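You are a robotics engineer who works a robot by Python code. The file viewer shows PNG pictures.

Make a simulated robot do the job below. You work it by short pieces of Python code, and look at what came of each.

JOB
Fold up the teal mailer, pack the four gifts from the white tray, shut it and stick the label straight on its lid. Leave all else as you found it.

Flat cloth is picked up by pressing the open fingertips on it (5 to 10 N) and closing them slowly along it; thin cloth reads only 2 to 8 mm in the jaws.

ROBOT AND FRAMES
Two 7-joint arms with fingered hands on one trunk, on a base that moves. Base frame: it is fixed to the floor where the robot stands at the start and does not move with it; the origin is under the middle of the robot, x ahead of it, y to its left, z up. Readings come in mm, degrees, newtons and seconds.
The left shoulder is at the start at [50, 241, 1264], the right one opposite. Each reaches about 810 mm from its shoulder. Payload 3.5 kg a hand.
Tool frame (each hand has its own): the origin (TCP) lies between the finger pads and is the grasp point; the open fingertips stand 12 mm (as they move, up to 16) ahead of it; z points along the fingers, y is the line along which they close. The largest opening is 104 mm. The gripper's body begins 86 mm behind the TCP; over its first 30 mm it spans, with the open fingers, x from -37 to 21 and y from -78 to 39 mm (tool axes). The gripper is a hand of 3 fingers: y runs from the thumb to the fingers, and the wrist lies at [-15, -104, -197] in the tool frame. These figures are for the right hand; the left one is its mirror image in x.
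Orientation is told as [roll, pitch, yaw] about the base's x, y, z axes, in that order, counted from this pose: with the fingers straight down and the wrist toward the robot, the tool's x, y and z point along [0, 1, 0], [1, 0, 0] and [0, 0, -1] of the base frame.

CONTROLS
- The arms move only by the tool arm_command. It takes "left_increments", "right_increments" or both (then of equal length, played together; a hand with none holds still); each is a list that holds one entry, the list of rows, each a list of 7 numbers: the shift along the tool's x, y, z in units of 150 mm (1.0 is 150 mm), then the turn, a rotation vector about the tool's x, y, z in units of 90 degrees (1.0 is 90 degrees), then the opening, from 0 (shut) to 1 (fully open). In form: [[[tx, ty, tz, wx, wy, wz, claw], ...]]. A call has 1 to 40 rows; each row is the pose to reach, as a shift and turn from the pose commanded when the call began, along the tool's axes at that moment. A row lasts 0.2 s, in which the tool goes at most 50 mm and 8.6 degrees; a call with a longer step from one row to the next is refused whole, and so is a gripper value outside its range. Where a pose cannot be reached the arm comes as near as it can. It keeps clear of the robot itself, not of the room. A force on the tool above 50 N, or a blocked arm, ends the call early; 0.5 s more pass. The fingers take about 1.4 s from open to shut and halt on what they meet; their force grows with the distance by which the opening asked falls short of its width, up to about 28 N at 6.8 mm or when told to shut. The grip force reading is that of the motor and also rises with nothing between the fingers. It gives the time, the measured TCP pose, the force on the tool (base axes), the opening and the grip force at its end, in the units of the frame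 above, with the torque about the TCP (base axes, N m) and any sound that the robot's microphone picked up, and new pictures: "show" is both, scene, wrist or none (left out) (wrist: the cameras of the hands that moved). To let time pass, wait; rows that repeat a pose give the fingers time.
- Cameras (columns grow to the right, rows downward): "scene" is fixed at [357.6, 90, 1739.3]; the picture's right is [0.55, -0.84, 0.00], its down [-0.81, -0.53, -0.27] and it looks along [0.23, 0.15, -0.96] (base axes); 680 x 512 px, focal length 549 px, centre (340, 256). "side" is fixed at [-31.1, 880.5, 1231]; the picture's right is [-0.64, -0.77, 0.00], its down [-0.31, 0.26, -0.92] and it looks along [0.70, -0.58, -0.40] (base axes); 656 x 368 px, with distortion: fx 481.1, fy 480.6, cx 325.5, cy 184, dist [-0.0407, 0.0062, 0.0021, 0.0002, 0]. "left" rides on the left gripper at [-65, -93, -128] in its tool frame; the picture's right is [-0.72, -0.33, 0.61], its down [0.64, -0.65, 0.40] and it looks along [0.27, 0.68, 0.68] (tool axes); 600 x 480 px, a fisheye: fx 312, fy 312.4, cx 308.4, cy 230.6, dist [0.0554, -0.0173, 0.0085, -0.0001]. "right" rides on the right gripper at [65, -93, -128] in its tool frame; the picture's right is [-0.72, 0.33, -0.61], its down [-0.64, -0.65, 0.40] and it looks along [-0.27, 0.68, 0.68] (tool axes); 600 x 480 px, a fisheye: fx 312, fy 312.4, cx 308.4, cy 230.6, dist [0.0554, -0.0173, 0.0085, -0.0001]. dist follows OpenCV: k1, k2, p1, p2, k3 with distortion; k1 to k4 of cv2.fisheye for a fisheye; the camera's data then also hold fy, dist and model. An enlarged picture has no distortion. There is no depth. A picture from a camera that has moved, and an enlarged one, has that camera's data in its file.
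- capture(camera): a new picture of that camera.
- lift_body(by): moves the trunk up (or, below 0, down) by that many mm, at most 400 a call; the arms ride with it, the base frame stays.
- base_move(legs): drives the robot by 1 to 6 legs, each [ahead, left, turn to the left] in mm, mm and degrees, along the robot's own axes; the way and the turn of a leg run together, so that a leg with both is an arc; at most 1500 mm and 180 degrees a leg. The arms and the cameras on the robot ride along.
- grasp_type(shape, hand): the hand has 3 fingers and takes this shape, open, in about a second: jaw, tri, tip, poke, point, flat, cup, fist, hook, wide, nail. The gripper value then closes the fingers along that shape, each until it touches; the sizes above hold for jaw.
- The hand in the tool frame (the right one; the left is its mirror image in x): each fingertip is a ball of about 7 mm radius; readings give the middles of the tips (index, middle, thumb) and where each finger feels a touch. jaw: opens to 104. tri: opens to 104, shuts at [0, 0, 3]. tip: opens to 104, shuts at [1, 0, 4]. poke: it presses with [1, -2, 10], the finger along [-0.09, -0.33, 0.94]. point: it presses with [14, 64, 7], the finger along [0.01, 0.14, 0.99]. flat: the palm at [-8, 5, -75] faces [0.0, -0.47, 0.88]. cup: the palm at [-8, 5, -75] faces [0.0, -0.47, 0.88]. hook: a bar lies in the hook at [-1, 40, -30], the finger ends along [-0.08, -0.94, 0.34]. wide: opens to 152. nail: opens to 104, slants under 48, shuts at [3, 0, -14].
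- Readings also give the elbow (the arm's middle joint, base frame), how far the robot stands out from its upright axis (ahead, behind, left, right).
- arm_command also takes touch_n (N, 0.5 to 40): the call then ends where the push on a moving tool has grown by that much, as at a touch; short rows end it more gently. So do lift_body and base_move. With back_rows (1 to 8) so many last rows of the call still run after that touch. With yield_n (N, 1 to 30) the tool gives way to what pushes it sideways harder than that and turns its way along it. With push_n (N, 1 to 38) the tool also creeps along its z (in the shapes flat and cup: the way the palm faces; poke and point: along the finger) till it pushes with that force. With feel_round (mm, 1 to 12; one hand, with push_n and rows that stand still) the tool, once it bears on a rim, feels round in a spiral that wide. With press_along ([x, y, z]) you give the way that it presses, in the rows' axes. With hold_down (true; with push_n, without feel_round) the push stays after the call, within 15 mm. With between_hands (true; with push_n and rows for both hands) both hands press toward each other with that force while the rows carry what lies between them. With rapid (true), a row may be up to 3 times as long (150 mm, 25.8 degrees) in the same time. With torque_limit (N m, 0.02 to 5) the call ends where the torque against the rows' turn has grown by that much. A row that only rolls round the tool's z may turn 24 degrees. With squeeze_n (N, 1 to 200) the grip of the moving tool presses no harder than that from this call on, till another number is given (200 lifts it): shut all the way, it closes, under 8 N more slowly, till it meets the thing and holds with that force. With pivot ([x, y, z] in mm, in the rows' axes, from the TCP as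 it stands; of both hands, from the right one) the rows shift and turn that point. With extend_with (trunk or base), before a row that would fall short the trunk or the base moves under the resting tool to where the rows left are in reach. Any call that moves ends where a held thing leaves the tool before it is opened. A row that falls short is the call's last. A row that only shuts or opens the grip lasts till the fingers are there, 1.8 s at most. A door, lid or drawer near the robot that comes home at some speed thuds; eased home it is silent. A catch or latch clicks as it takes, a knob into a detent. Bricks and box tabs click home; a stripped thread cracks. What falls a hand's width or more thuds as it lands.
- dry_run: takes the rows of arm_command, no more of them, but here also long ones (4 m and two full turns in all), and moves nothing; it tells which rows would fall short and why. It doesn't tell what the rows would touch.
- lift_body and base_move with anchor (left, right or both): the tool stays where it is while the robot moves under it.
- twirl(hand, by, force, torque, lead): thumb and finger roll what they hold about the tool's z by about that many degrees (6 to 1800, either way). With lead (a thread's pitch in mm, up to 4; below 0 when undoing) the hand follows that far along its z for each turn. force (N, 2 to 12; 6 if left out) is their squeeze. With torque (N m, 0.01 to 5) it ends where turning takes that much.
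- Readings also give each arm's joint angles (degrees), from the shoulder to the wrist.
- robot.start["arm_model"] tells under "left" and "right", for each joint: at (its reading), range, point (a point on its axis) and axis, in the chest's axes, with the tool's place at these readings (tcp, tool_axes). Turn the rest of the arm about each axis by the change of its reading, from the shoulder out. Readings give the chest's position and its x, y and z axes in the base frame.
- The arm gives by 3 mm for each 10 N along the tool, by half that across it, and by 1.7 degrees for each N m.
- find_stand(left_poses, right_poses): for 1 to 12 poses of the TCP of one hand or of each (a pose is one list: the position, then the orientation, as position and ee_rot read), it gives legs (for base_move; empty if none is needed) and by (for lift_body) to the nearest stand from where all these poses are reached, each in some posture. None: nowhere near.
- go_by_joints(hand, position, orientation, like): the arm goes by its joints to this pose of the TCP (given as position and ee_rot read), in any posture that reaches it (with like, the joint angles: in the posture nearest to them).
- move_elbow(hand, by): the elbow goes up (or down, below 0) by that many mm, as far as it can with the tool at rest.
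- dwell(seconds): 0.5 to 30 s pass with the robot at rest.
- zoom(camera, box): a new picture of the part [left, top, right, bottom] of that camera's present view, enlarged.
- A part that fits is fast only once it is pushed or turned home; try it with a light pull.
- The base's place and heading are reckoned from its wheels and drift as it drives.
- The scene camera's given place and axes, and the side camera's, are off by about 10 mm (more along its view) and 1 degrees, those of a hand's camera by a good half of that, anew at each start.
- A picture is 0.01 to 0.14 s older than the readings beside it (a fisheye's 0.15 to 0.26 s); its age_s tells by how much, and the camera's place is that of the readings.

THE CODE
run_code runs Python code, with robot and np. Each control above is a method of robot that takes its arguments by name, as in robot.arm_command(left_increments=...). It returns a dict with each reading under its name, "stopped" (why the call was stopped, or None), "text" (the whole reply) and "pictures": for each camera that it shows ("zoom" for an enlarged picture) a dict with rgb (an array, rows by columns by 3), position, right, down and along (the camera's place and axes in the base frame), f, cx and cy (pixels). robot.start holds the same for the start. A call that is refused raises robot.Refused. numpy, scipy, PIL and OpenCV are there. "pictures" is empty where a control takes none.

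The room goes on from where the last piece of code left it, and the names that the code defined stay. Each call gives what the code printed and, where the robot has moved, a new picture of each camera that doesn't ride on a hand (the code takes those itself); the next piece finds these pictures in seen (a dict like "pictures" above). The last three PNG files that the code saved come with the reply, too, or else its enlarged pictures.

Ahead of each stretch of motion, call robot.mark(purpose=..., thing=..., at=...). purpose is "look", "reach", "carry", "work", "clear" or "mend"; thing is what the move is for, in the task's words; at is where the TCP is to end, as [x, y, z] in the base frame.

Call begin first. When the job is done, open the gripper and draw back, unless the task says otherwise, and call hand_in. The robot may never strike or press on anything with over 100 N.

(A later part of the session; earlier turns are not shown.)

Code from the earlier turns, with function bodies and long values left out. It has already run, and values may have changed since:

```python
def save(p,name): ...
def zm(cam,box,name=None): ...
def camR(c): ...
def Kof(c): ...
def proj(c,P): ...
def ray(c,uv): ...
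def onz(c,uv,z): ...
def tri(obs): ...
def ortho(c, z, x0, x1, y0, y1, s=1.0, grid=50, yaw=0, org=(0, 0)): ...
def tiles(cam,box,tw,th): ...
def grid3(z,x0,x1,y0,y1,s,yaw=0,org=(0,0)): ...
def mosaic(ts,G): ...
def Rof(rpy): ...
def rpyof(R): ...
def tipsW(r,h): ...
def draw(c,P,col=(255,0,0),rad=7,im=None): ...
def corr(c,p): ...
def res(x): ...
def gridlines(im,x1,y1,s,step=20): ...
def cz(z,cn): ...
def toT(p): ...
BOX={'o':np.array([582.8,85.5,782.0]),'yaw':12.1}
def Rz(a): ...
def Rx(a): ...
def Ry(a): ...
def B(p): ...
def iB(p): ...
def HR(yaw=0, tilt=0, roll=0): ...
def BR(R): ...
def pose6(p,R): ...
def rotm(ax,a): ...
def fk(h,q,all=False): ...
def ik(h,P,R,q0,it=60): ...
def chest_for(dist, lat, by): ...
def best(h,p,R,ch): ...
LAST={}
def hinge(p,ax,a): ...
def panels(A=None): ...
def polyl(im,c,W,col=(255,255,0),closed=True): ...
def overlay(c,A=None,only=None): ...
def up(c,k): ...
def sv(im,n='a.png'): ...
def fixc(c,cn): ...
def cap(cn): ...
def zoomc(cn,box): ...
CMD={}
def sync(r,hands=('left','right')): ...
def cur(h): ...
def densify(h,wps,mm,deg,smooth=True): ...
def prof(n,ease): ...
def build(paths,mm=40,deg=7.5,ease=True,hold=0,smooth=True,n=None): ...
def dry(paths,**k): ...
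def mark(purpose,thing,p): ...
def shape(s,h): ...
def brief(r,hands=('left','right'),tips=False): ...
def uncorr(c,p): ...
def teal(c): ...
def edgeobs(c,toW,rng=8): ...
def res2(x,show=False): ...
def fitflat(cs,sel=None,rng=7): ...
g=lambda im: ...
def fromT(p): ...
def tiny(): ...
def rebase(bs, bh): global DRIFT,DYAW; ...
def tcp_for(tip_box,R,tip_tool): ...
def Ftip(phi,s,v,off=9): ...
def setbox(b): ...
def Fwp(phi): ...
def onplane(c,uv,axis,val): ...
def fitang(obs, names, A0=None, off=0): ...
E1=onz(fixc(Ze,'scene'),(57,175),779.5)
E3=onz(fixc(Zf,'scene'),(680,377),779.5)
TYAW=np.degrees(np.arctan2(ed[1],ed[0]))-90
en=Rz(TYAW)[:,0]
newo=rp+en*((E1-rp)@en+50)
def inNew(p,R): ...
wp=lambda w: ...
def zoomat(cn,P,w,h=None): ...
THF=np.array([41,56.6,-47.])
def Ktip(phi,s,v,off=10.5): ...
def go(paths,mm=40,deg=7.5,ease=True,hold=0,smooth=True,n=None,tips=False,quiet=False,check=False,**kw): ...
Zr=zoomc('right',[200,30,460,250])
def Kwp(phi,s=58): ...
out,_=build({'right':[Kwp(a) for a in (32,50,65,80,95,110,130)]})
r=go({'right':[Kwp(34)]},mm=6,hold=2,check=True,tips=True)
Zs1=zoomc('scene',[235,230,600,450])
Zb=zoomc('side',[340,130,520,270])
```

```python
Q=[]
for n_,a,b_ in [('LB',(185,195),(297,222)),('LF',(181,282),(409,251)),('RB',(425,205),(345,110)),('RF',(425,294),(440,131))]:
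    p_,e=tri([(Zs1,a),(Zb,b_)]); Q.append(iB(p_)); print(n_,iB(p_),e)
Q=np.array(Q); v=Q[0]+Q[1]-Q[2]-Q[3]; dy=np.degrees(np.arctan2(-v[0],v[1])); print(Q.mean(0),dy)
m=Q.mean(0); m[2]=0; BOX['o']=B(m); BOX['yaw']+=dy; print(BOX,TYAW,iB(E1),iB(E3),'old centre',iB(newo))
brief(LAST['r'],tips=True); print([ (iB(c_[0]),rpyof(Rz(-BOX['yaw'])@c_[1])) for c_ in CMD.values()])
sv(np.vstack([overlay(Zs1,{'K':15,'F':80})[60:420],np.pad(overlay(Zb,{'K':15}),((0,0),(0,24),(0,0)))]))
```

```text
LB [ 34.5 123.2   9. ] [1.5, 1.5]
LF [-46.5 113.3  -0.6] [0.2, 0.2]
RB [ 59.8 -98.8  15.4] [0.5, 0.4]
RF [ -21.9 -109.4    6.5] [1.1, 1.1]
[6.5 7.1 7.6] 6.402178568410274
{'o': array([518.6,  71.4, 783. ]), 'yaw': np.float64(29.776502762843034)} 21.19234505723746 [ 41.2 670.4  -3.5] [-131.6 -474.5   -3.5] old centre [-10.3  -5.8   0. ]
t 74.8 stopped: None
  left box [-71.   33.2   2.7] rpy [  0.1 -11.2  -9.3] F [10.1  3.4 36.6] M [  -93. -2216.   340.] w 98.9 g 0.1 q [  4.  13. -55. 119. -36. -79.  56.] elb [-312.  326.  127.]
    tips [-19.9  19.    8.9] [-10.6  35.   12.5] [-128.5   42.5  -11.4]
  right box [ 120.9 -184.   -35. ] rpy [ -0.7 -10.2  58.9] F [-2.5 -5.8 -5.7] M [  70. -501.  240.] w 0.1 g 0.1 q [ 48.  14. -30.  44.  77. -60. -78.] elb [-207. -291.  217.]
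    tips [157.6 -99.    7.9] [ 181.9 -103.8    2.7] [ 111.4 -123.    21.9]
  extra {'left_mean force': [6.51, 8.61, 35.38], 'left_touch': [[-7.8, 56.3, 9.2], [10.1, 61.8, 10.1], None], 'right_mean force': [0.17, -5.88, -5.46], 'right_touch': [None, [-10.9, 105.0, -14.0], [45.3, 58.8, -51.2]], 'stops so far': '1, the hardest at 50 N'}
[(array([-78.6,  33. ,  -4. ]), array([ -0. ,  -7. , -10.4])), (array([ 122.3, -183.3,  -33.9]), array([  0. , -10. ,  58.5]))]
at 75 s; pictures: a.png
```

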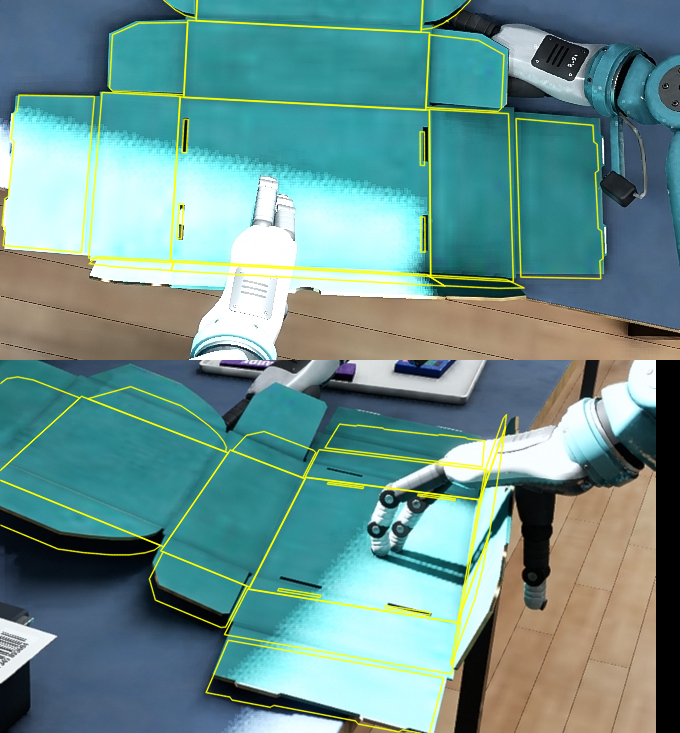

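```python
newo2=newo-en*3
def inNew(p,R): return (iB(newo2+Rz(TYAW)@np.array(p,float)),Rz(TYAW-BOX['yaw'])@R)
Rq=HR(TYAW-BOX['yaw']-2,0); tgt=inNew((-87,33,26),HR(-4,-1))
out,_=build({'left':[((-80,33,16),HR(-10,5)),((-88,33,26),Rq,40),tgt]}); t=robot.dry_run(**out)['text'].split('\n')[0]; print(t,tgt[0])
if 'every row' in t:
    mark('mend','teal mailer: pinch the front wall',(-88,33,26))
    r=go({'left':[((-79,33,14),HR(-10,5)),((-88,33,26),Rq,50)]},mm=8,quiet=True)
    r=go({'left':[(None,None,0)]},n=1,ease=False,hold=2,squeeze_n=22,tips=True)
    mark('mend','teal mailer: square it at the edge',tgt[0])
    r=go({'left':[tgt]},mm=5,hold=1,tips=True); brief(r,['right'],tips=True)
Zs1=zoomc('scene',[235,230,600,450]); Zb=zoomc('side',[340,130,520,270]); sv(np.vstack([Zs1['rgb'][60:420],np.pad(Zb['rgb'],((0,0),(0,24),(0,0)))]))
```

```text
every row is in reach [-94.3  40.2  26. ]
t 78.4 stopped: None
  left box [-90.8  32.3  11.8] rpy [  0.2   1.4 -10.4] F [0.4 0.1 0.6] M [  1. -58.  60.] w 11.7 g 21.6 q [  6.   9. -52. 122. -23. -91.  48.] elb [-299.  302.  124.]
    tips [-80.6  24.3   8.5] [-81.6  41.    9.6] [-94.8  31.6  13.2]
  extra {'left_mean force': [0.13, 0.09, 0.97], 'left_touch': [[-7.4, 6.9, 3.5], [8.9, 2.9, 4.1], [-1.1, 0.7, -1.8]], 'right_mean force': [-0.1, -0.32, -0.8], 'right_touch': [None, [-10.3, 73.5, -60.5], None], 'stops so far': '1, the hardest at 50 N'}
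t 80.0 stopped: None
  left box [-97.7  41.1  11.8] rpy [ -0.1   2.7 -12.7] F [0.2 0.5 0.2] M [ -6. -31.  40.] w 7.1 g 21.6 q [  6.  11. -52. 124. -20. -92.  46.] elb [-301.  316.  124.]
    tips [-89.   33.1   8.5] [-88.5  50.6   8.4] [-102.    38.9   12. ]
  extra {'left_touch': [[-7.3, 6.4, 3.5], [9.2, 2.2, 4.2], [-1.1, 1.6, -1.4]], 'right_touch': [None, [-9.9, 75.1, -62.9], None], 'stops so far': '1, the hardest at 50 N'}
t 80.0 stopped: None
  right box [ 123.3 -181.8  -34.7] rpy [  0.3 -10.   58.5] F [-0.2 -0.2 -0.6] M [-33.  42.  20.] w 0.1 g 0.0 q [ 49.  14. -30.  43.  77. -60. -77.] elb [-206. -289.  220.]
    tips [161.1 -97.2   8.1] [ 185.5 -101.5    3.4] [ 113.6 -119.3   21.4]
  extra {'left_touch': [[-7.3, 6.4, 3.5], [9.2, 2.2, 4.2], [-1.1, 1.6, -1.4]], 'right_touch': [None, [-9.9, 75.1, -62.9], None], 'stops so far': '1, the hardest at 50 N'}
at 80 s; pictures: scene, side, a.png
```

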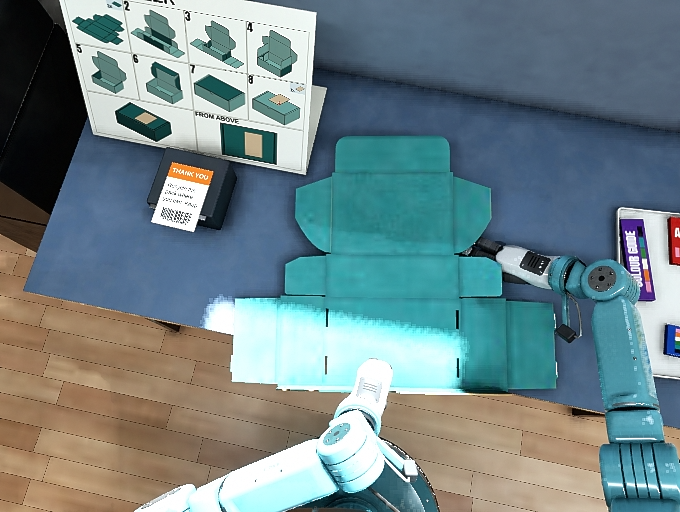

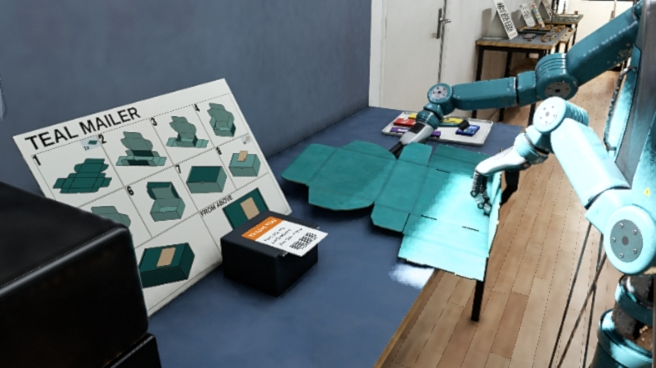

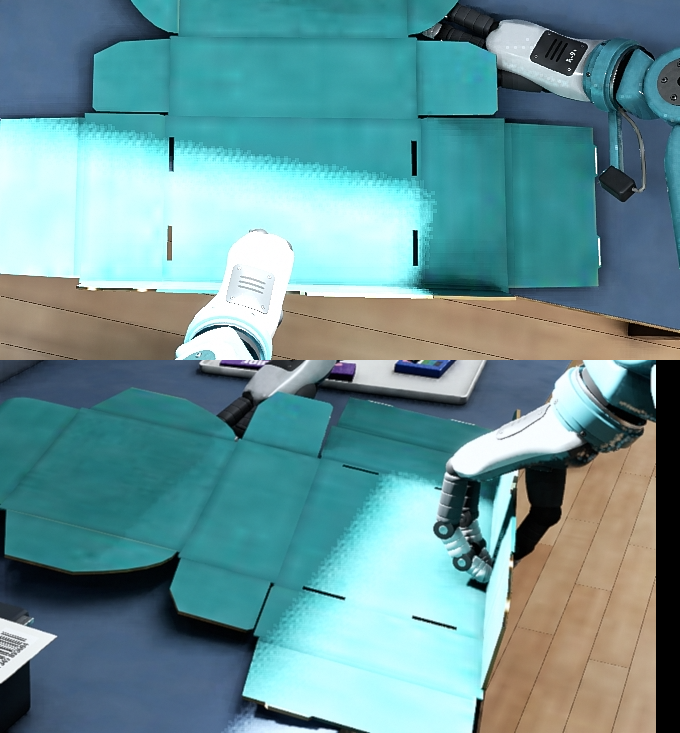

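```python
sync(LAST['r'])
def slotpose(sc,sd,upd=True):
    Q=[]
    for a,b_ in zip(sc,sd):
        p_,e=tri([(Zs1,a),(Zb,b_)]); Q.append(iB(p_)); print(iB(p_),e)
    Q=np.array(Q); v=Q[0]+Q[1]-Q[2]-Q[3]; dy=np.degrees(np.arctan2(-v[0],v[1])); m=Q.mean(0); m[2]=0
    if upd: BOX['o']=B(m); BOX['yaw']+=dy
    a,b_=iB(E1),iB(E3); print(BOX,'rel table',BOX['yaw']-TYAW,'edge u at v=273,0,-273',[round(float(np.interp(v,[b_[1],a[1]],[b_[0],a[0]])),1) for v in(273,0,-273)])
slotpose([(171,213),(170,303),(414,218),(415,307)],[(325,233),(434,263),(360,109),(452,131)])
brief(LAST['r'],tips=True); print(inNew((0,0,0),np.eye(3))[0])
for n_,a,b_ in [('lid crease L',(169,96),(178,194)),('lid crease R',(418,100),(241,80))]:
    p_,e=tri([(Zs1,a),(Zb,b_)]); print(n_,iB(p_),e)
c=cap('right'); save(c,'a.png'); c=cap('left'); save(c,'b.png')
```

```text
[ 20.4 124.2  10. ] [1.1, 1.1]
[-60.  120.5  -2.4] [0.2, 0.1]
[ 27.  -99.4  22.8] [0.3, 0.3]
[ -52.7 -102.3   12. ] [0.1, 0.1]
{'o': array([499.1,  72.6, 783. ]), 'yaw': np.float64(31.563266307075548)} rel table 10.370921249838087 edge u at v=273,0,-273 [7.8, -42.2, -92.2]
t 80.0 stopped: None
  left box [-80.4  32.9  11.8] rpy [ -0.1   2.7 -14.5] F [0.2 0.5 0.2] M [ -7. -31.  40.] w 7.1 g 21.6 q [  6.  11. -52. 124. -20. -92.  46.] elb [-275.  314.  123.]
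    tips [-71.9  24.6   8.5] [-70.9  42.1   8.4] [-84.7  30.8  12. ]
  right box [ 133.6 -196.8  -34.7] rpy [  0.3 -10.   56.7] F [-0.2 -0.2 -0.6] M [-32.  43.  20.] w 0.1 g 0.0 q [ 49.  14. -30.  43.  77. -60. -77.] elb [-198. -294.  220.]
    tips [ 174.  -113.4    8.1] [ 198.2 -118.5    3.4] [ 125.8 -134.1   21.4]
  extra {'left_touch': [[-7.3, 6.4, 3.5], [9.2, 2.2, 4.2], [-1.1, 1.6, -1.4]], 'right_touch': [None, [-9.9, 75.1, -62.9], None], 'stops so far': '1, the hardest at 50 N'}
[  2.6 -16.2   0. ]
lid crease L [150.2 116.9  27.2] [0.3, 0.3]
lid crease R [ 148.7 -116.3   36. ] [0.1, 0.1]
at 80 s; pictures: a.png, b.png
```

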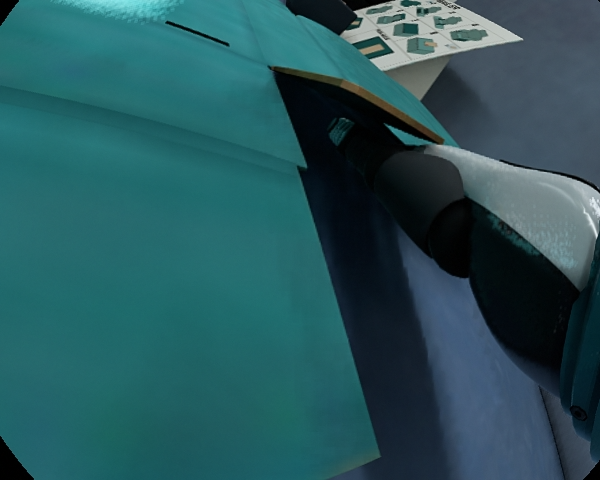

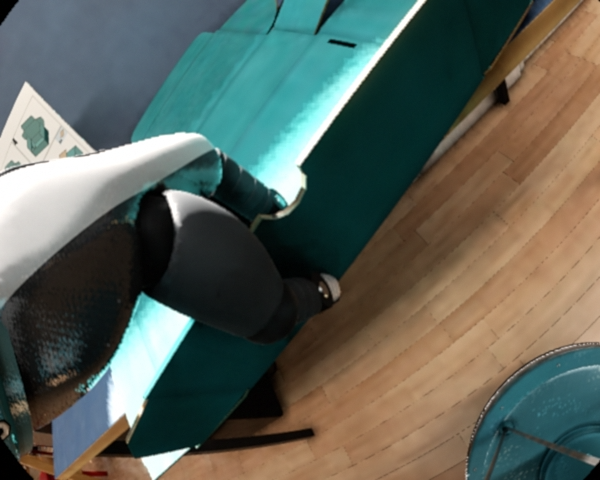

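```python
pL,RL=cur('left'); pR,RR=cur('right'); C=np.array([180,-145,0.])
dC=inNew(C,np.eye(3))[0]-C; tL=inNew(pL,RL)[0]; print(dC,tL)
mark('mend','teal mailer: turn it square',tL)
r=go({'left':[(tL,HR(-12,-1))],'right':[(pR+dC*1.05,RR)]},mm=9,hold=1,check=True,tips=True)
Zs1=zoomc('scene',[235,230,600,450]); Zb=zoomc('side',[340,130,520,270]); sv(np.vstack([Zs1['rgb'][60:420],np.pad(Zb['rgb'],((0,0),(0,24),(0,0)))]))
```

```text
[-26.4 -46.2   0. ] [-70.5  30.6  11.8]
t 82.3 stopped: None
  left box [-71.4  29.3  14.2] rpy [ -0.    1.4 -12.3] F [-2.3  0.   3.8] M [-19. -12.  40.] w 6.6 g 21.6 q [  6.  10. -52. 123. -22. -92.  48.] elb [-273.  302.  121.]
    tips [-62.6  21.3  11.1] [-64.   38.3  12.7] [-75.7  27.   14.3]
  right box [ 104.5 -244.7  -34.8] rpy [  0.3 -10.   56.7] F [-0.1 -0.3  0. ] M [ 19.  12. -40.] w 96.2 g 0.0 q [ 45.  21. -27.  49.  80. -64. -79.] elb [-224. -322.  214.]
    tips [ 143.6 -163.4    5.5] [ 169.7 -165.1    3.6] [  96.7 -182.    21.3]
  extra {'left_touch': [[-7.3, 6.4, 2.6], [8.9, 1.9, 2.7], [-0.8, 1.2, 0.1]], 'right_touch': [None, [-11.2, 105.3, -14.5], None], 'stops so far': '1, the hardest at 50 N'}
at 82 s; pictures: scene, side, a.png
```

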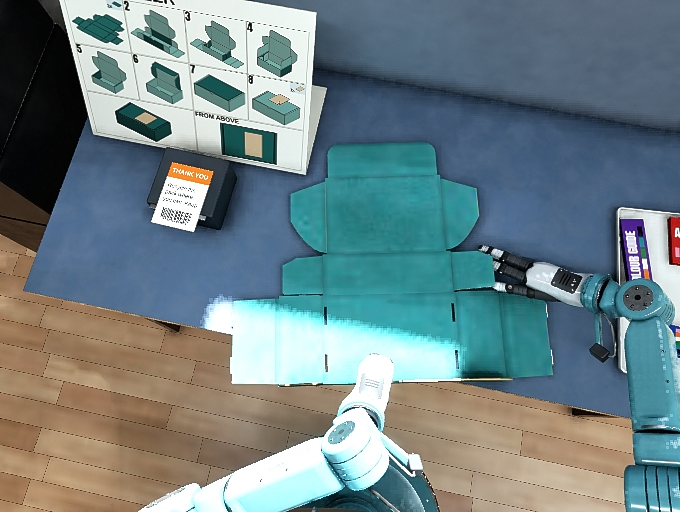

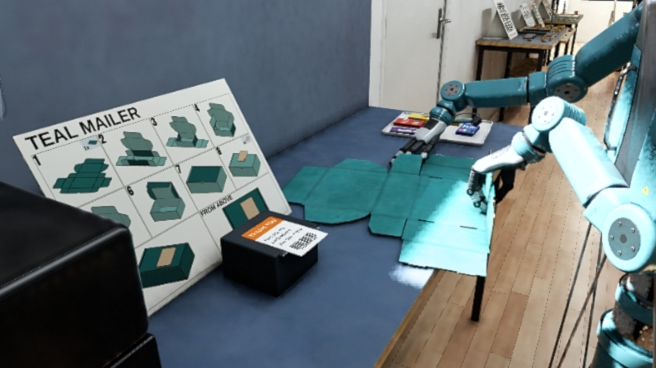

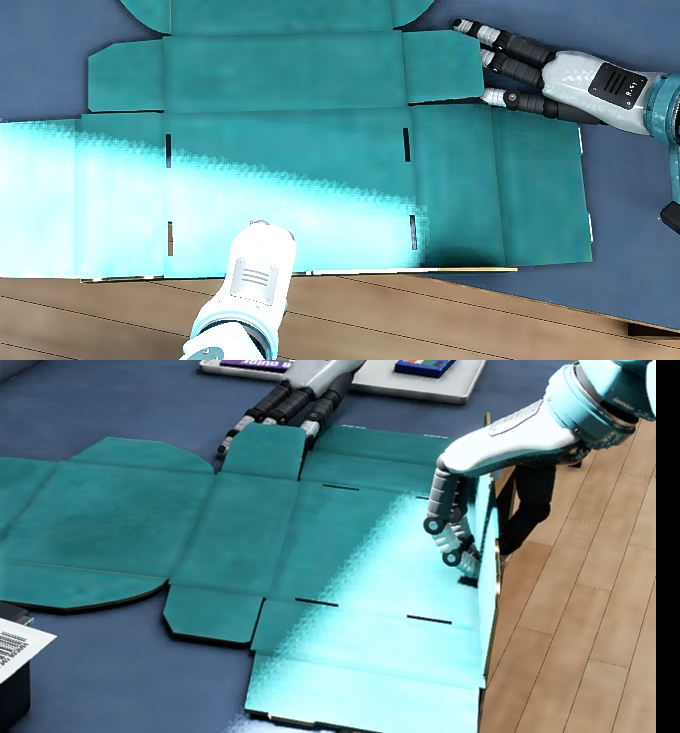

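```python
sync(LAST['r'])
MDF=np.array([-10.5,106.1,-19.2])
pR,RR=cur('right'); pL,RL=cur('left'); Rd=HR(57,8)
tR=tcp_for((25,-232,22),Rd,MDF)
mark('mend','teal mailer: right side flap',tR)
r=go({'right':[(pR+[-10,-32,5],RR),(tcp_for((110,-222,35),Rd,MDF),Rd),(tR,Rd)],'left':[(pL+[0,0,1],RL)]},mm=25,check=True,tips=True)
BOX['yaw']+=1.8; BOX['o']=B((9,0,0))
zs=[zoomc('scene',bx) for bx in ([280,130,500,295],[225,240,390,390],[430,250,590,400])]; setbox(fitflat(zs,rng=12)); setbox(fitflat(zs,rng=6))
def edgeinfo():
    a,b_=iB(E1),iB(E3); print(BOX,'rel table',round(BOX['yaw']-TYAW,1),'edge u at v=273,0,-273',[round(float(np.interp(v,[b_[1],a[1]],[b_[0],a[0]])),1) for v in(273,0,-273)])
edgeinfo(); brief(r,tips=True); sv(overlay(zoomc('scene',[210,110,620,440])))
```

```text
t 84.6 stopped: None
  right box [ -38.1 -313.5   -9.1] rpy [ 0.1 -8.1 56.6] F [ 0.  -0.7  0.5] M [  2.  22. -10.] w 96.2 g 0.0 q [ 17.  44. -18.  87.  87. -65. -70.] elb [-372. -406.  211.]
    tips [   1.8 -231.1   28.2] [  27.7 -234.2   24.6] [ -44.8 -249.1   45.3]
  left box [-71.4  29.4  14.6] rpy [  0.    1.3 -12.3] F [-1.  -1.4  2.6] M [ 37. -35.  30.] w 6.6 g 21.5 q [  6.  10. -52. 123. -22. -92.  48.] elb [-273.  308.  124.]
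    tips [-62.5  21.4  11.6] [-63.6  37.4  11.9] [-74.4  27.6  15.4]
  extra {'left_touch': [[-6.9, 6.9, 1.9], [8.8, 2.1, 3.3], [-1.1, 0.9, -0.1]], 'stops so far': '1, the hardest at 50 N'}
n 135 rms 1.49 shift [ 1.1 -0.   0. ] dyaw 1.05
n 145 rms 1.18 shift [-0.  -0.2  0. ] dyaw 0.0
{'o': array([507.7,  78. , 783. ]), 'yaw': 34.420362508358565} rel table 13.2 edge u at v=273,0,-273 [11.3, -52.9, -117.0]
t 84.6 stopped: None
  left box [-79.9  33.3  14.6] rpy [  0.    1.3 -15.1] F [-1.  -1.3  2.6] M [ 36. -37.  30.] w 6.6 g 21.5 q [  6.  10. -52. 123. -22. -92.  48.] elb [-267.  322.  124.]
    tips [-71.5  24.9  11.6] [-71.8  41.   11.9] [-83.   31.7  15.4]
  right box [ -63.8 -310.7   -9.1] rpy [ 0.1 -8.1 53.8] F [-0.  -0.7  0.5] M [  3.  22. -10.] w 96.2 g 0.0 q [ 17.  44. -18.  87.  87. -65. -70.] elb [-402. -386.  211.]
    tips [ -19.8 -230.4   28.2] [   5.8 -234.8   24.6] [ -67.3 -246.1   45.3]
  extra {'left_touch': [[-6.9, 6.9, 1.9], [8.8, 2.1, 3.3], [-1.1, 0.9, -0.1]], 'stops so far': '1, the hardest at 50 N'}
at 85 s; pictures: scene, side, a.png
```

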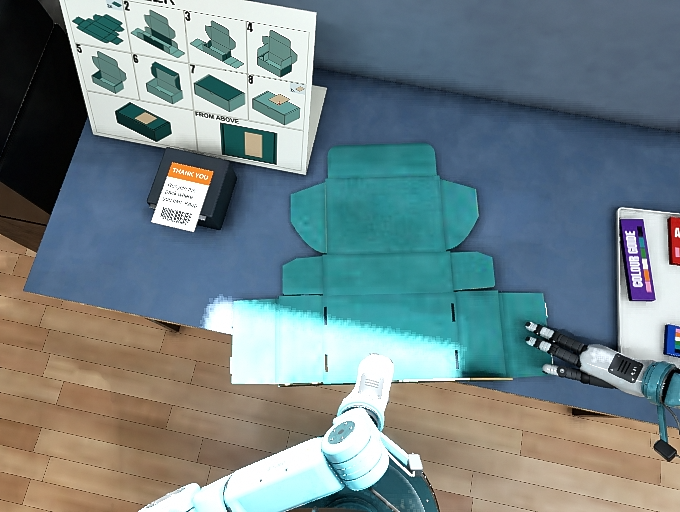

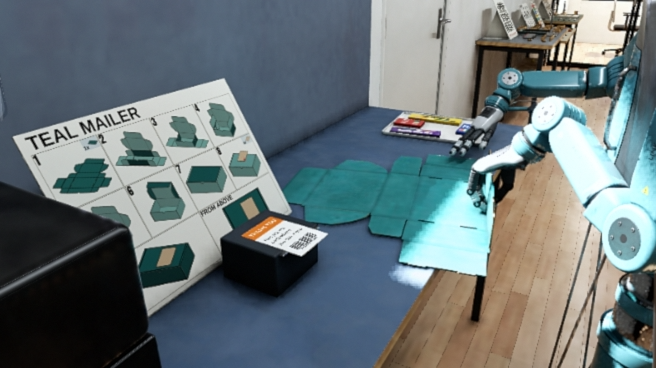

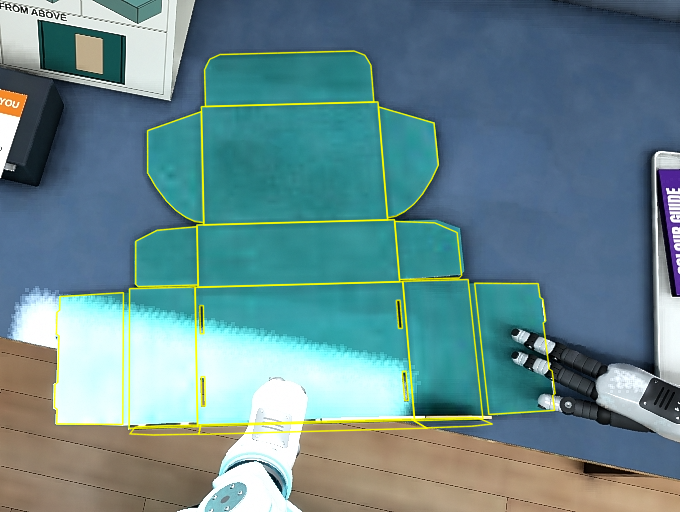

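```python
pL,RL=cur('left'); pR,RR=cur('right'); A=pL.copy(); A[2]=0
r=go({'left':[(pL+[0,0,2],RL)],'right':[(pR+[0,0,-10],RR)]},mm=10,ease=False,quiet=True)
r=go({'right':[(pR+[0,0,-24],RR)]},mm=3,ease=False,touch_n=4,tips=True)
pR,RR=cur('right'); pR[2]-=1.5
wps=[(A+Rz(-a)@(pR-A),Rz(-a)@RR) for a in (0.3,4,9,14.2)]
mark('mend','teal mailer: turn it square',wps[-1][0])
r=go({'right':wps},mm=14,check=True,tips=True); brief(r,['left'])
BOX['o']=B(A+Rz(-13.5)@(-A)); BOX['yaw']-=13.5
zs=[zoomc('scene',bx) for bx in ([335,125,560,300],[235,215,400,350],[440,270,600,450])]; setbox(fitflat(zs,rng=14)); setbox(fitflat(zs,rng=6)); edgeinfo(); sv(overlay(zoomc('scene',[210,110,620,440])))
```

```text
t 87.0 stopped: stopped in row 5 (right hand): the force on the tool changed by as much as was asked; the commanded pose now lies on the row's line, as far along as the tool got
  right box [ -64.  -308.7  -31.4] rpy [ 0.2 -8.4 53.6] F [ 1.2 -0.3  1.2] M [ 101. -118.    0.] w 0.1 g 0.1 q [ 17.  42. -18.  83.  87. -64. -73.] elb [-405. -378.  204.]
    tips [ -18.9 -226.9    7.5] [   5.8 -232.6    6.5] [ -67.4 -244.3   23.3]
  extra {'left_touch': [[-6.7, 5.6, 3.5], [9.6, 1.8, 3.2], [-1.4, 0.7, 0.4]], 'right_touch': [None, [-11.6, 105.4, -15.7], None], 'stops so far': '1, the hardest at 50 N', 'stopped in row 5 (right hand)': "the force on the tool changed by as much as was asked; the commanded pose now lies on the row's line, as far along as the tool got"}
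t 89.1 stopped: None
  right box [-147.8 -304.1  -30. ] rpy [-0.1 -8.3 39.7] F [ 2.1 -0.7  3. ] M [ 153. -166.  -80.] w 0.1 g 0.0 q [-12.  50.  -5. 105.  84. -46. -59.] elb [-507. -382.  234.]
    tips [ -84.5 -235.4    8.6] [ -62.  -248.5    5.4] [-135.7 -240.5   24.4]
  extra {'left_touch': [[-6.0, 5.0, 3.4], [10.3, 3.2, 3.2], [-1.7, 0.8, 0.0]], 'right_touch': [None, [-10.8, 106.6, -15.0], None], 'stops so far': '1, the hardest at 50 N'}
t 89.1 stopped: None
  left box [-79.6  34.8  13.9] rpy [  0.2   1.4 -15. ] F [-1.8  1.3  0.8] M [ 16. -83.  10.] w 6.2 g 22.0 q [  6.  10. -52. 123. -22. -92.  48.] elb [-269.  322.  126.]
  extra {'left_touch': [[-6.0, 5.0, 3.4], [10.3, 3.2, 3.2], [-1.7, 0.8, 0.0]], 'right_touch': [None, [-10.8, 106.6, -15.0], None], 'stops so far': '1, the hardest at 50 N'}
n 34 rms 5.94 shift [3.5 8.6 0. ] dyaw 3.58
n 44 rms 2.08 shift [-0.4  2.4  0. ] dyaw 2.71
{'o': array([508.3,  69. , 783. ]), 'yaw': 27.210138013800055} rel table 6.0 edge u at v=273,0,-273 [-20.3, -49.1, -77.8]
at 89 s; pictures: scene, side, a.png
```

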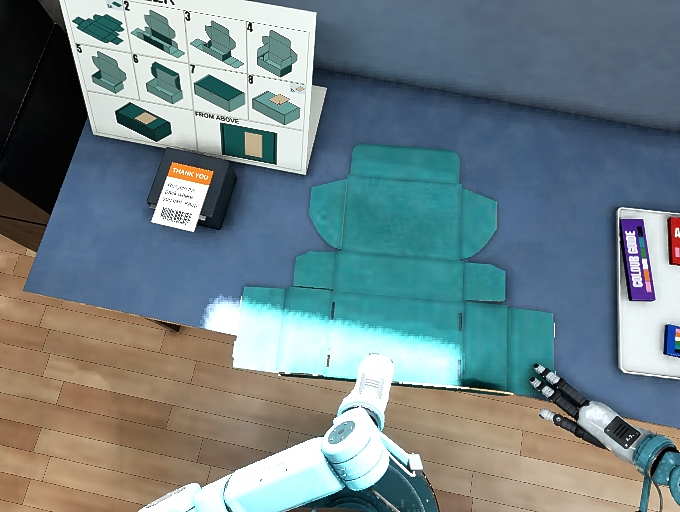

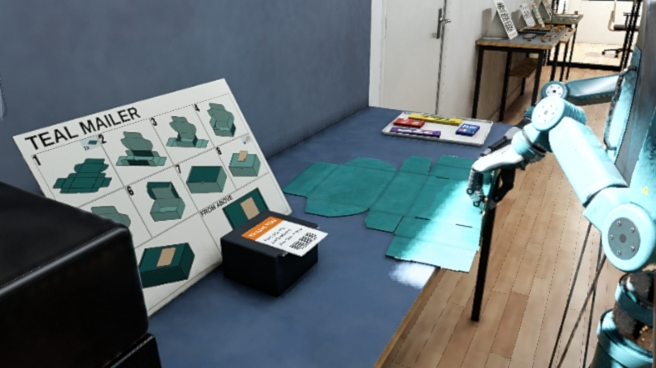

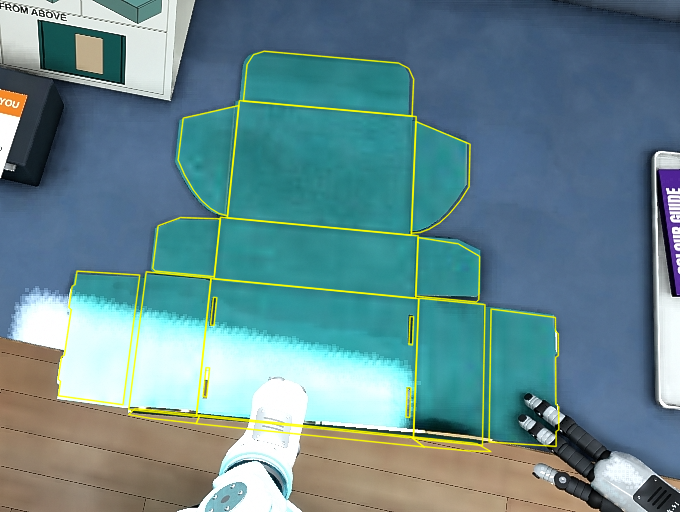

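```python
setbox(fitflat(zs,rng=6)); pL,RL=cur('left'); pR,RR=cur('right'); A=pL.copy(); A[2]=0; da=BOX['yaw']-TYAW+0.3
pR[2]-=4.5
wps=[(A+Rz(-a)@(pR-A),RR) for a in (0.1,da/2,da)]
mark('mend','teal mailer: turn it square',wps[-1][0])
r=go({'right':wps},mm=7,check=True,tips=True); brief(r,['left'])
BOX['o']=B(A+Rz(-da+1)@(-A)); BOX['yaw']-=da-1
zs=[zoomc('scene',bx) for bx in ([315,125,550,300],[230,225,400,365],[440,270,600,450])]; setbox(fitflat(zs,rng=14)); setbox(fitflat(zs,rng=8)); setbox(fitflat(zs,rng=6)); edgeinfo(); sv(overlay(zoomc('scene',[210,110,620,440])))
```

```text
n 125 rms 0.91 shift [0.  0.5 0. ] dyaw 0.71
t 91.2 stopped: None
  right box [-149.5 -306.8  -32.2] rpy [-0.1 -9.3 45.5] F [ 3.3 -1.7  6.4] M [ 504. -437. -330.] w 96.2 g 0.0 q [-24.  51.   0. 110.  86. -42. -62.] elb [-493. -427.  247.]
    tips [ -94.4 -234.2    7.2] [ -69.5 -242.6    5.1] [-144.5 -243.1   23.1]
  extra {'left_touch': [[-4.2, 4.7, 3.1], [11.2, 3.7, 3.1], [-2.0, 0.8, 0.6]], 'right_touch': [None, [-12.2, 106.6, -16.2], None], 'stops so far': '1, the hardest at 50 N'}
t 91.2 stopped: None
  left box [-79.5  33.6  13.8] rpy [ 0.2  1.4 -8.6] F [-0.9  2.3  0.7] M [ 12. -63. -70.] w 6.4 g 21.6 q [  6.  10. -52. 123. -22. -92.  48.] elb [-300.  297.  126.]
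  extra {'left_touch': [[-4.2, 4.7, 3.1], [11.2, 3.7, 3.1], [-2.0, 0.8, 0.6]], 'right_touch': [None, [-12.2, 106.6, -16.2], None], 'stops so far': '1, the hardest at 50 N'}
n 146 rms 1.14 shift [-0.   1.6  0. ] dyaw 0.06
n 152 rms 1.1 shift [ 0.1 -0.1  0. ] dyaw 0.03
n 153 rms 1.07 shift [0. 0. 0.] dyaw 0.0
{'o': array([508.1,  61.9, 783. ]), 'yaw': 21.976991639179037} rel table 0.8 edge u at v=273,0,-273 [-42.3, -46.1, -49.8]
at 91 s; pictures: scene, side, a.png
```

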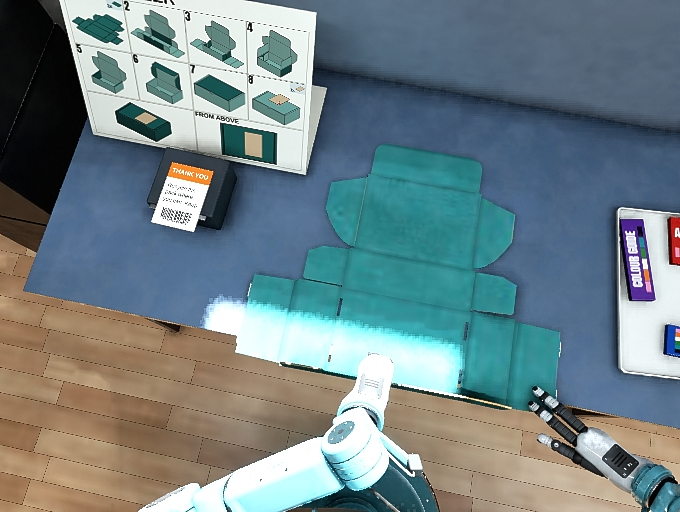

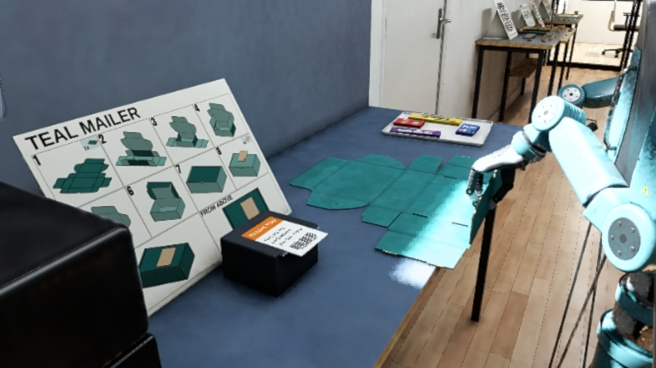

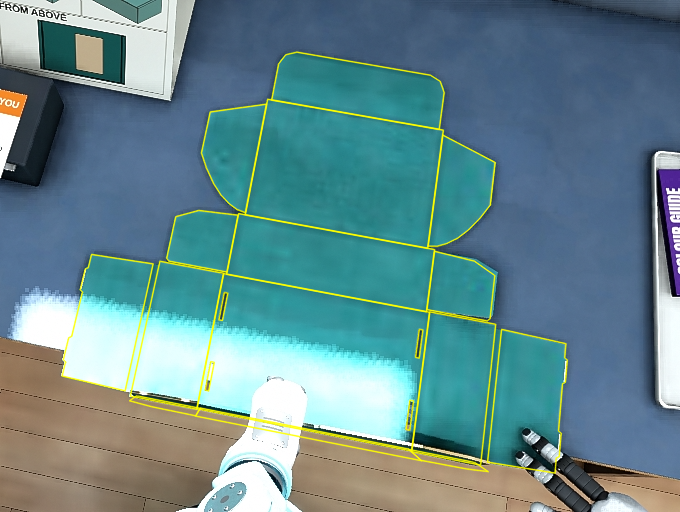

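```python
pL,RL=cur('left'); pR,RR=cur('right')
Ri=HR(64,11); pre=(tcp_for((146,-245,27),Ri,THF),Ri); ins=(tcp_for((149,-96,25),Ri,THF),Ri)
mark('reach','teal mailer: under the back wall',pre[0])
r=go({'right':[(pR+[0,-6,28],RR),(tcp_for((20,-290,65),HR(58,11),THF),HR(58,11)),(tcp_for((125,-262,48),Ri,THF),Ri),pre]},mm=35,check=True,quiet=True)
mark('work','teal mailer: tip it over the table edge',pL+[0,0,-11])
r=go({'left':[(pL+[-0.5,0,-12],HR(-5,0))]},mm=4,hold=1,check=True,tips=True)
Zs1=zoomc('scene',[235,230,600,450]); Zb=zoomc('side',[340,130,520,270]); sv(np.vstack([Zs1['rgb'][60:420],np.pad(Zb['rgb'],((0,0),(0,24),(0,0)))]))
```

```text
Traceback (most recent call last):
  File "code57", line 5, in <module>
    r=go({'right':[(pR+[0,-6,28],RR),(tcp_for((20,-290,65),HR(58,11),THF),HR(58,11)),(tcp_for((125,-262,48),Ri,THF),Ri),pre]},mm=35,check=True,quiet=True)
  File "code40", line 6, in go
    if 'every row' not in t: raise RuntimeError(t)
                             ^^^^^^^^^^^^^^^^^^^^^
RuntimeError: right hand would fall short: row 11 (row 11: the arm is stretched; short by 8.0 mm and 0.0 degrees; the last pose is in reach with the trunk moved by -100.0 mm; with extend_with the robot looks for a place from which the rows are in reach)
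at 91 s; pictures: scene, side
```

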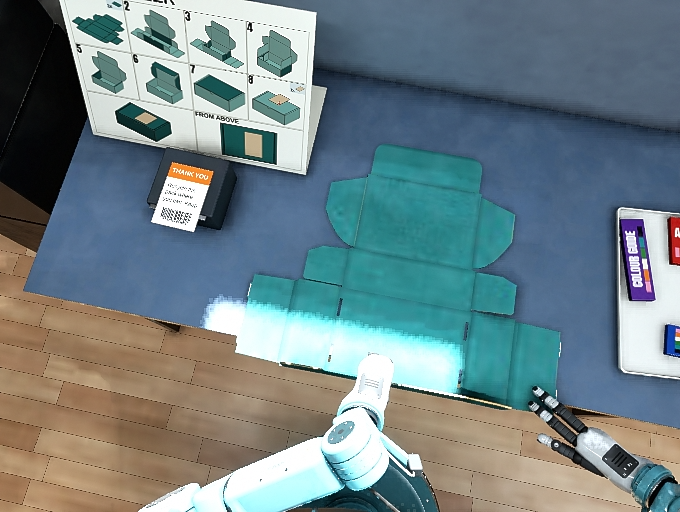

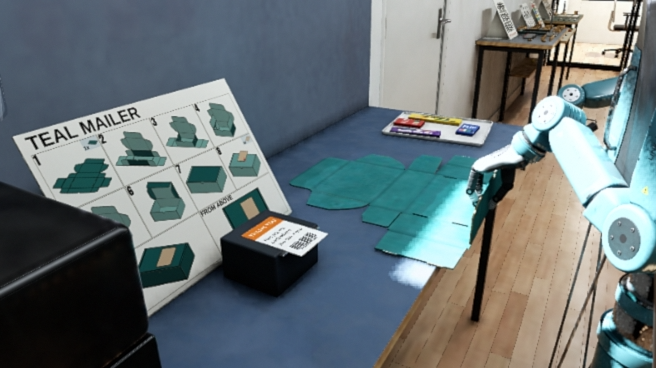

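```python
Ri=HR(62,11); pre=(tcp_for((120,-245,27),Ri,THF),Ri); ins=(tcp_for((148,-96,25),Ri,THF),Ri)
def Kwp(phi):
    R=HR(np.interp(phi,[30,60,90,110],[62,68,80,87]),10); return (tcp_for(Ktip(phi,75,-96),R,THF),R)
way=[(pR+[0,-6,28],RR),(tcp_for((20,-290,65),HR(56,11),THF),HR(56,11)),(tcp_for((105,-262,48),Ri,THF),Ri),pre]
out,_=build({'right':way+[ins]+[Kwp(a) for a in (35,50,65,80,95,110,130)]}); t=robot.dry_run(**out)['text'].split('\n')[0]; print(t)
assert 'every row' in t
mark('reach','teal mailer: under the back wall',pre[0])
r=go({'right':way},mm=35,quiet=True)
mark('work','teal mailer: tip it over the table edge',pL+[0,0,-11])
r=go({'left':[(pL+[-0.5,0,-12],HR(-5,0))]},mm=4,hold=1,check=True,tips=True)
Zs1=zoomc('scene',[235,230,600,450]); Zb=zoomc('side',[340,130,520,270]); sv(np.vstack([Zs1['rgb'][60:420],np.pad(Zb['rgb'],((0,0),(0,24),(0,0)))]))
```

```text
every row is in reach
t 95.2 stopped: None
  left box [-79.2  30.8   5.2] rpy [ 0.1 -0.2 -4.8] F [-1.2  2.4  6.8] M [   9. -111.  -70.] w 6.4 g 22.1 q [  6.  12. -52. 122. -22. -88.  48.] elb [-326.  280.  124.]
    tips [-70.9  25.    2.3] [-70.3  40.8   2.1] [-83.4  29.4   4.9]
  extra {'left_touch': [[-5.6, 5.2, 4.1], [10.1, 4.3, 3.3], [-2.1, 1.2, 0.2]], 'stops so far': '1, the hardest at 50 N'}
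at 95 s; pictures: scene, side, a.png
```

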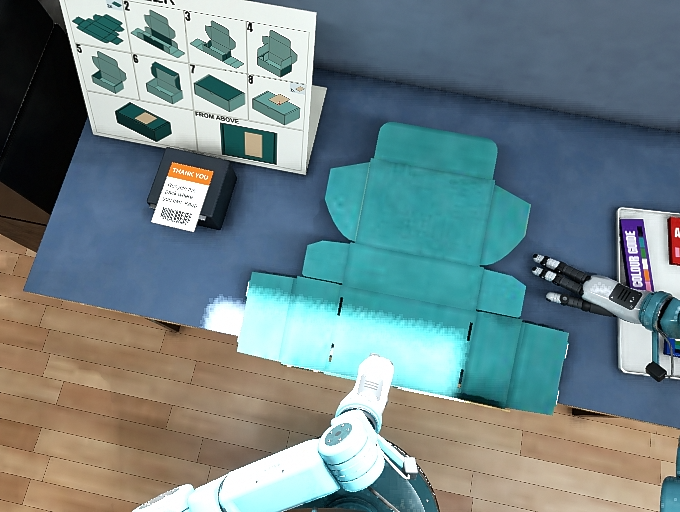

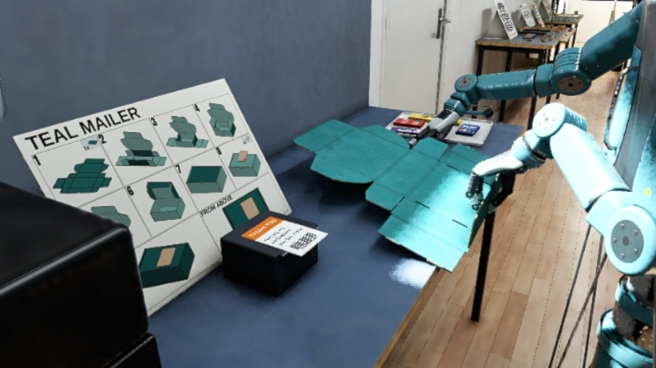

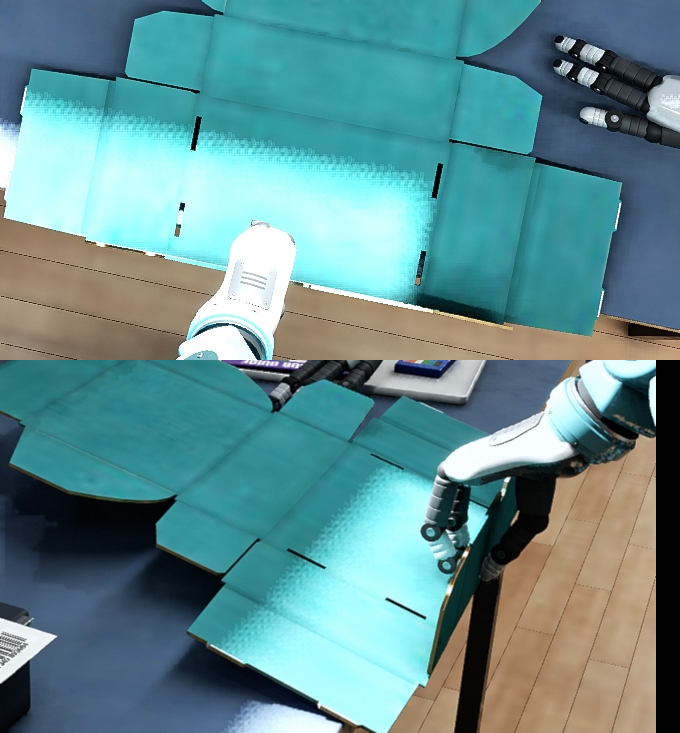

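```python
mark('reach','teal mailer: under the back wall',ins[0])
r=go({'right':[(tcp_for((140,-195,25),Ri,THF),Ri),ins]},mm=22,check=True,tips=True)
mark('work','teal mailer: hold the base down',(-68,31,3))
r=go({'left':[((-79.5,31,7),None,0)]},n=1,ease=False,quiet=True)
r=go({'left':[((-79.5,31,8),None,22)]},n=3,ease=False,quiet=True)
r=go({'left':[((-82,31,22),HR(-3,1),45),((-80,31,26),HR(-2,5),104),((-70,31,22),HR(-1,8),104)]},mm=8,hold=1,check=True,tips=True); brief(r,['right'],tips=True)
Zs1=zoomc('scene',[235,230,600,450]); Zb=zoomc('side',[340,130,520,270]); sv(np.vstack([Zs1['rgb'][60:420],np.pad(Zb['rgb'],((0,0),(0,24),(0,0)))]))
```

```text
t 97.5 stopped: None
  right box [ 160.2 -156.4  -32.2] rpy [ -0.3 -10.7  62.4] F [-0.3  0.  -0.3] M [-13. -59.  20.] w 96.2 g 0.1 q [ 46.  16. -30.  50.  75. -57. -71.] elb [-164. -312.  211.]
    tips [191.2 -71.7   9.4] [215.9 -72.2   5.9] [145.6 -95.1  24.1]
  extra {'left_touch': [[-5.9, 4.6, 4.2], [12.1, 2.3, 3.6], [-1.5, 1.2, -0.1]], 'stops so far': '1, the hardest at 50 N'}
t 102.2 stopped: None
  left box [-69.7  30.6  19.6] rpy [ 0.1 -8.  -1.1] F [-2.6 -0.7  3.7] M [  9.  -4. -50.] w 101.8 g 0.1 q [  4.  12. -55. 123. -33. -85.  53.] elb [-340.  281.  122.]
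    tips [-13.9  24.   23.3] [-10.   39.8  23.7] [-130.9   31.5   10.6]
  extra {'left_touch': [None, None, [-2.5, -33.6, -45.0]], 'stops so far': '1, the hardest at 50 N'}
t 102.2 stopped: None
  right box [ 160.  -156.3  -32. ] rpy [ -0.2 -10.6  62.4] F [-0.5 -0.7  0. ] M [28. 43.  0.] w 96.2 g 0.0 q [ 46.  16. -30.  50.  75. -57. -71.] elb [-164. -312.  211.]
    tips [191.1 -71.6   9.4] [214.3 -73.7   5.5] [145.5 -95.   24.3]
  extra {'left_touch': [None, None, [-2.5, -33.6, -45.0]], 'stops so far': '1, the hardest at 50 N'}
at 102 s; pictures: scene, side, a.png
```

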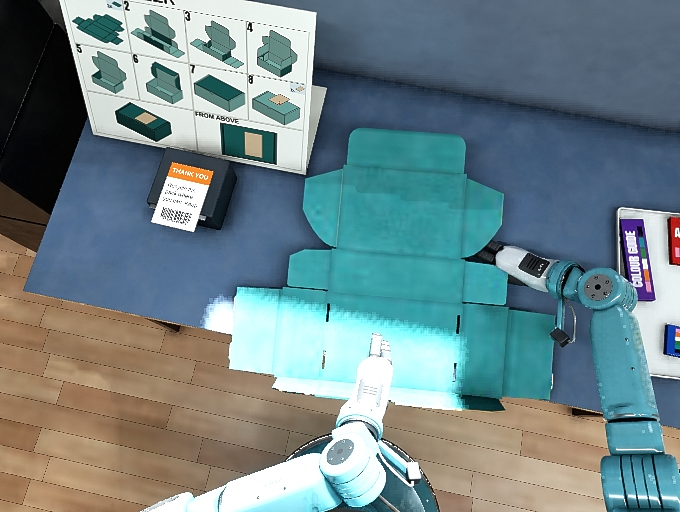

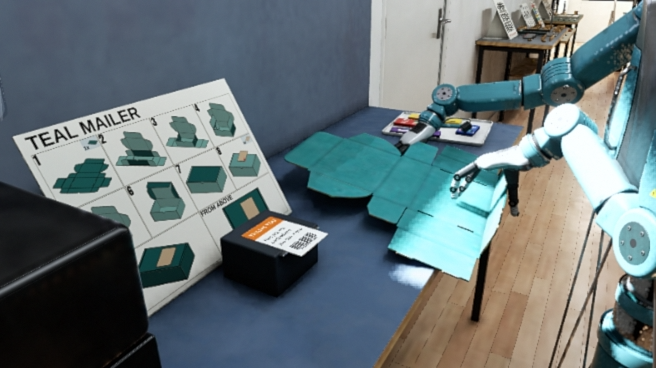

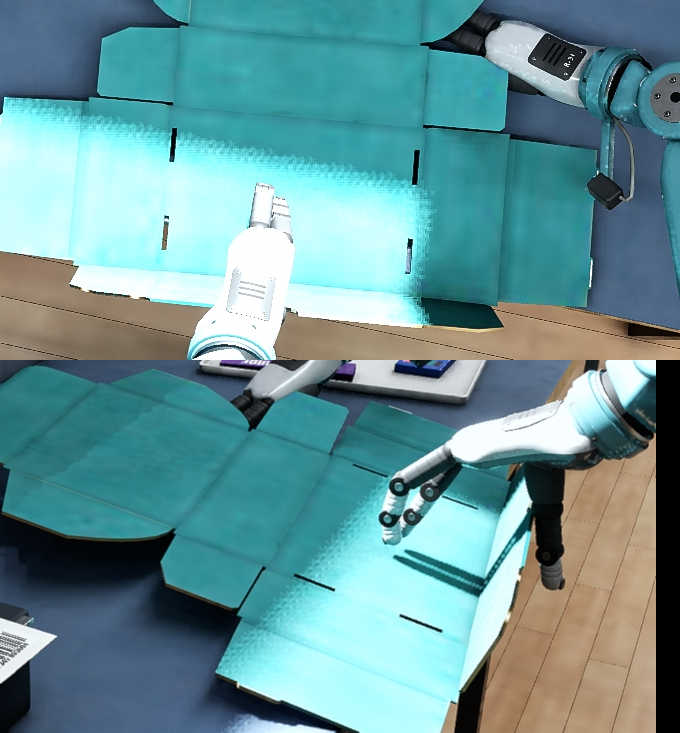

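```python
slotpose([(174,205),(165,292),(416,227),(408,316)],[(315,222),(421,263),(370,110),(460,141)])
brief(LAST['r'],tips=True)
for n_,a,b_ in [('lid crease L',(174,87),(174,174)),('lid crease R',(429,112),(253,70)),('front top L',(72,347),(492,330))]:
    p_,e=tri([(Zs1,a),(Zb,b_)]); print(n_,iB(p_),e)
c=cap('right'); c2=cap('left'); sv(np.hstack([c['rgb'],c2['rgb']]))
```

```text
[ 24.4 129.2  16.3] [0.2, 0.2]
[-54.1 122.6  -1.3] [0.3, 0.3]
[ 45.5 -92.9  22.3] [0.1, 0.1]
[-33.5 -99.5   5.7] [0.1, 0.1]
{'o': array([498.5,  74. , 783. ]), 'yaw': np.float64(27.341212795130275)} rel table 6.1488677378928145 edge u at v=273,0,-273 [-12.2, -41.6, -71.1]
t 102.2 stopped: None
  left box [-63.5  21.8  19.6] rpy [ 0.1 -8.  -6.4] F [-2.7 -0.4  3.7] M [  9.  -5. -50.] w 101.8 g 0.1 q [  4.  12. -55. 123. -33. -85.  53.] elb [-309.  296.  122.]
    tips [-8.6 10.  23.3] [-3.2 25.4 23.7] [-124.3   28.4   10.6]
  right box [ 147.7 -185.8  -32. ] rpy [ -0.2 -10.6  57.1] F [-0.5 -0.6  0. ] M [32. 40.  0.] w 96.2 g 0.0 q [ 46.  16. -30.  50.  75. -57. -71.] elb [-190. -310.  211.]
    tips [ 186.6 -104.3    9.4] [ 209.5 -108.6    5.5] [ 139.  -123.3   24.3]
  extra {'left_touch': [None, None, [-2.5, -33.6, -45.0]], 'stops so far': '1, the hardest at 50 N'}
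lid crease L [146.3 121.6  41.1] [0.2, 0.2]
lid crease R [ 146.2 -115.4   43.4] [2.2, 2.2]
front top L [-96.5 190.9   1. ] [0.1, 0.1]
at 102 s; pictures: a.png
```

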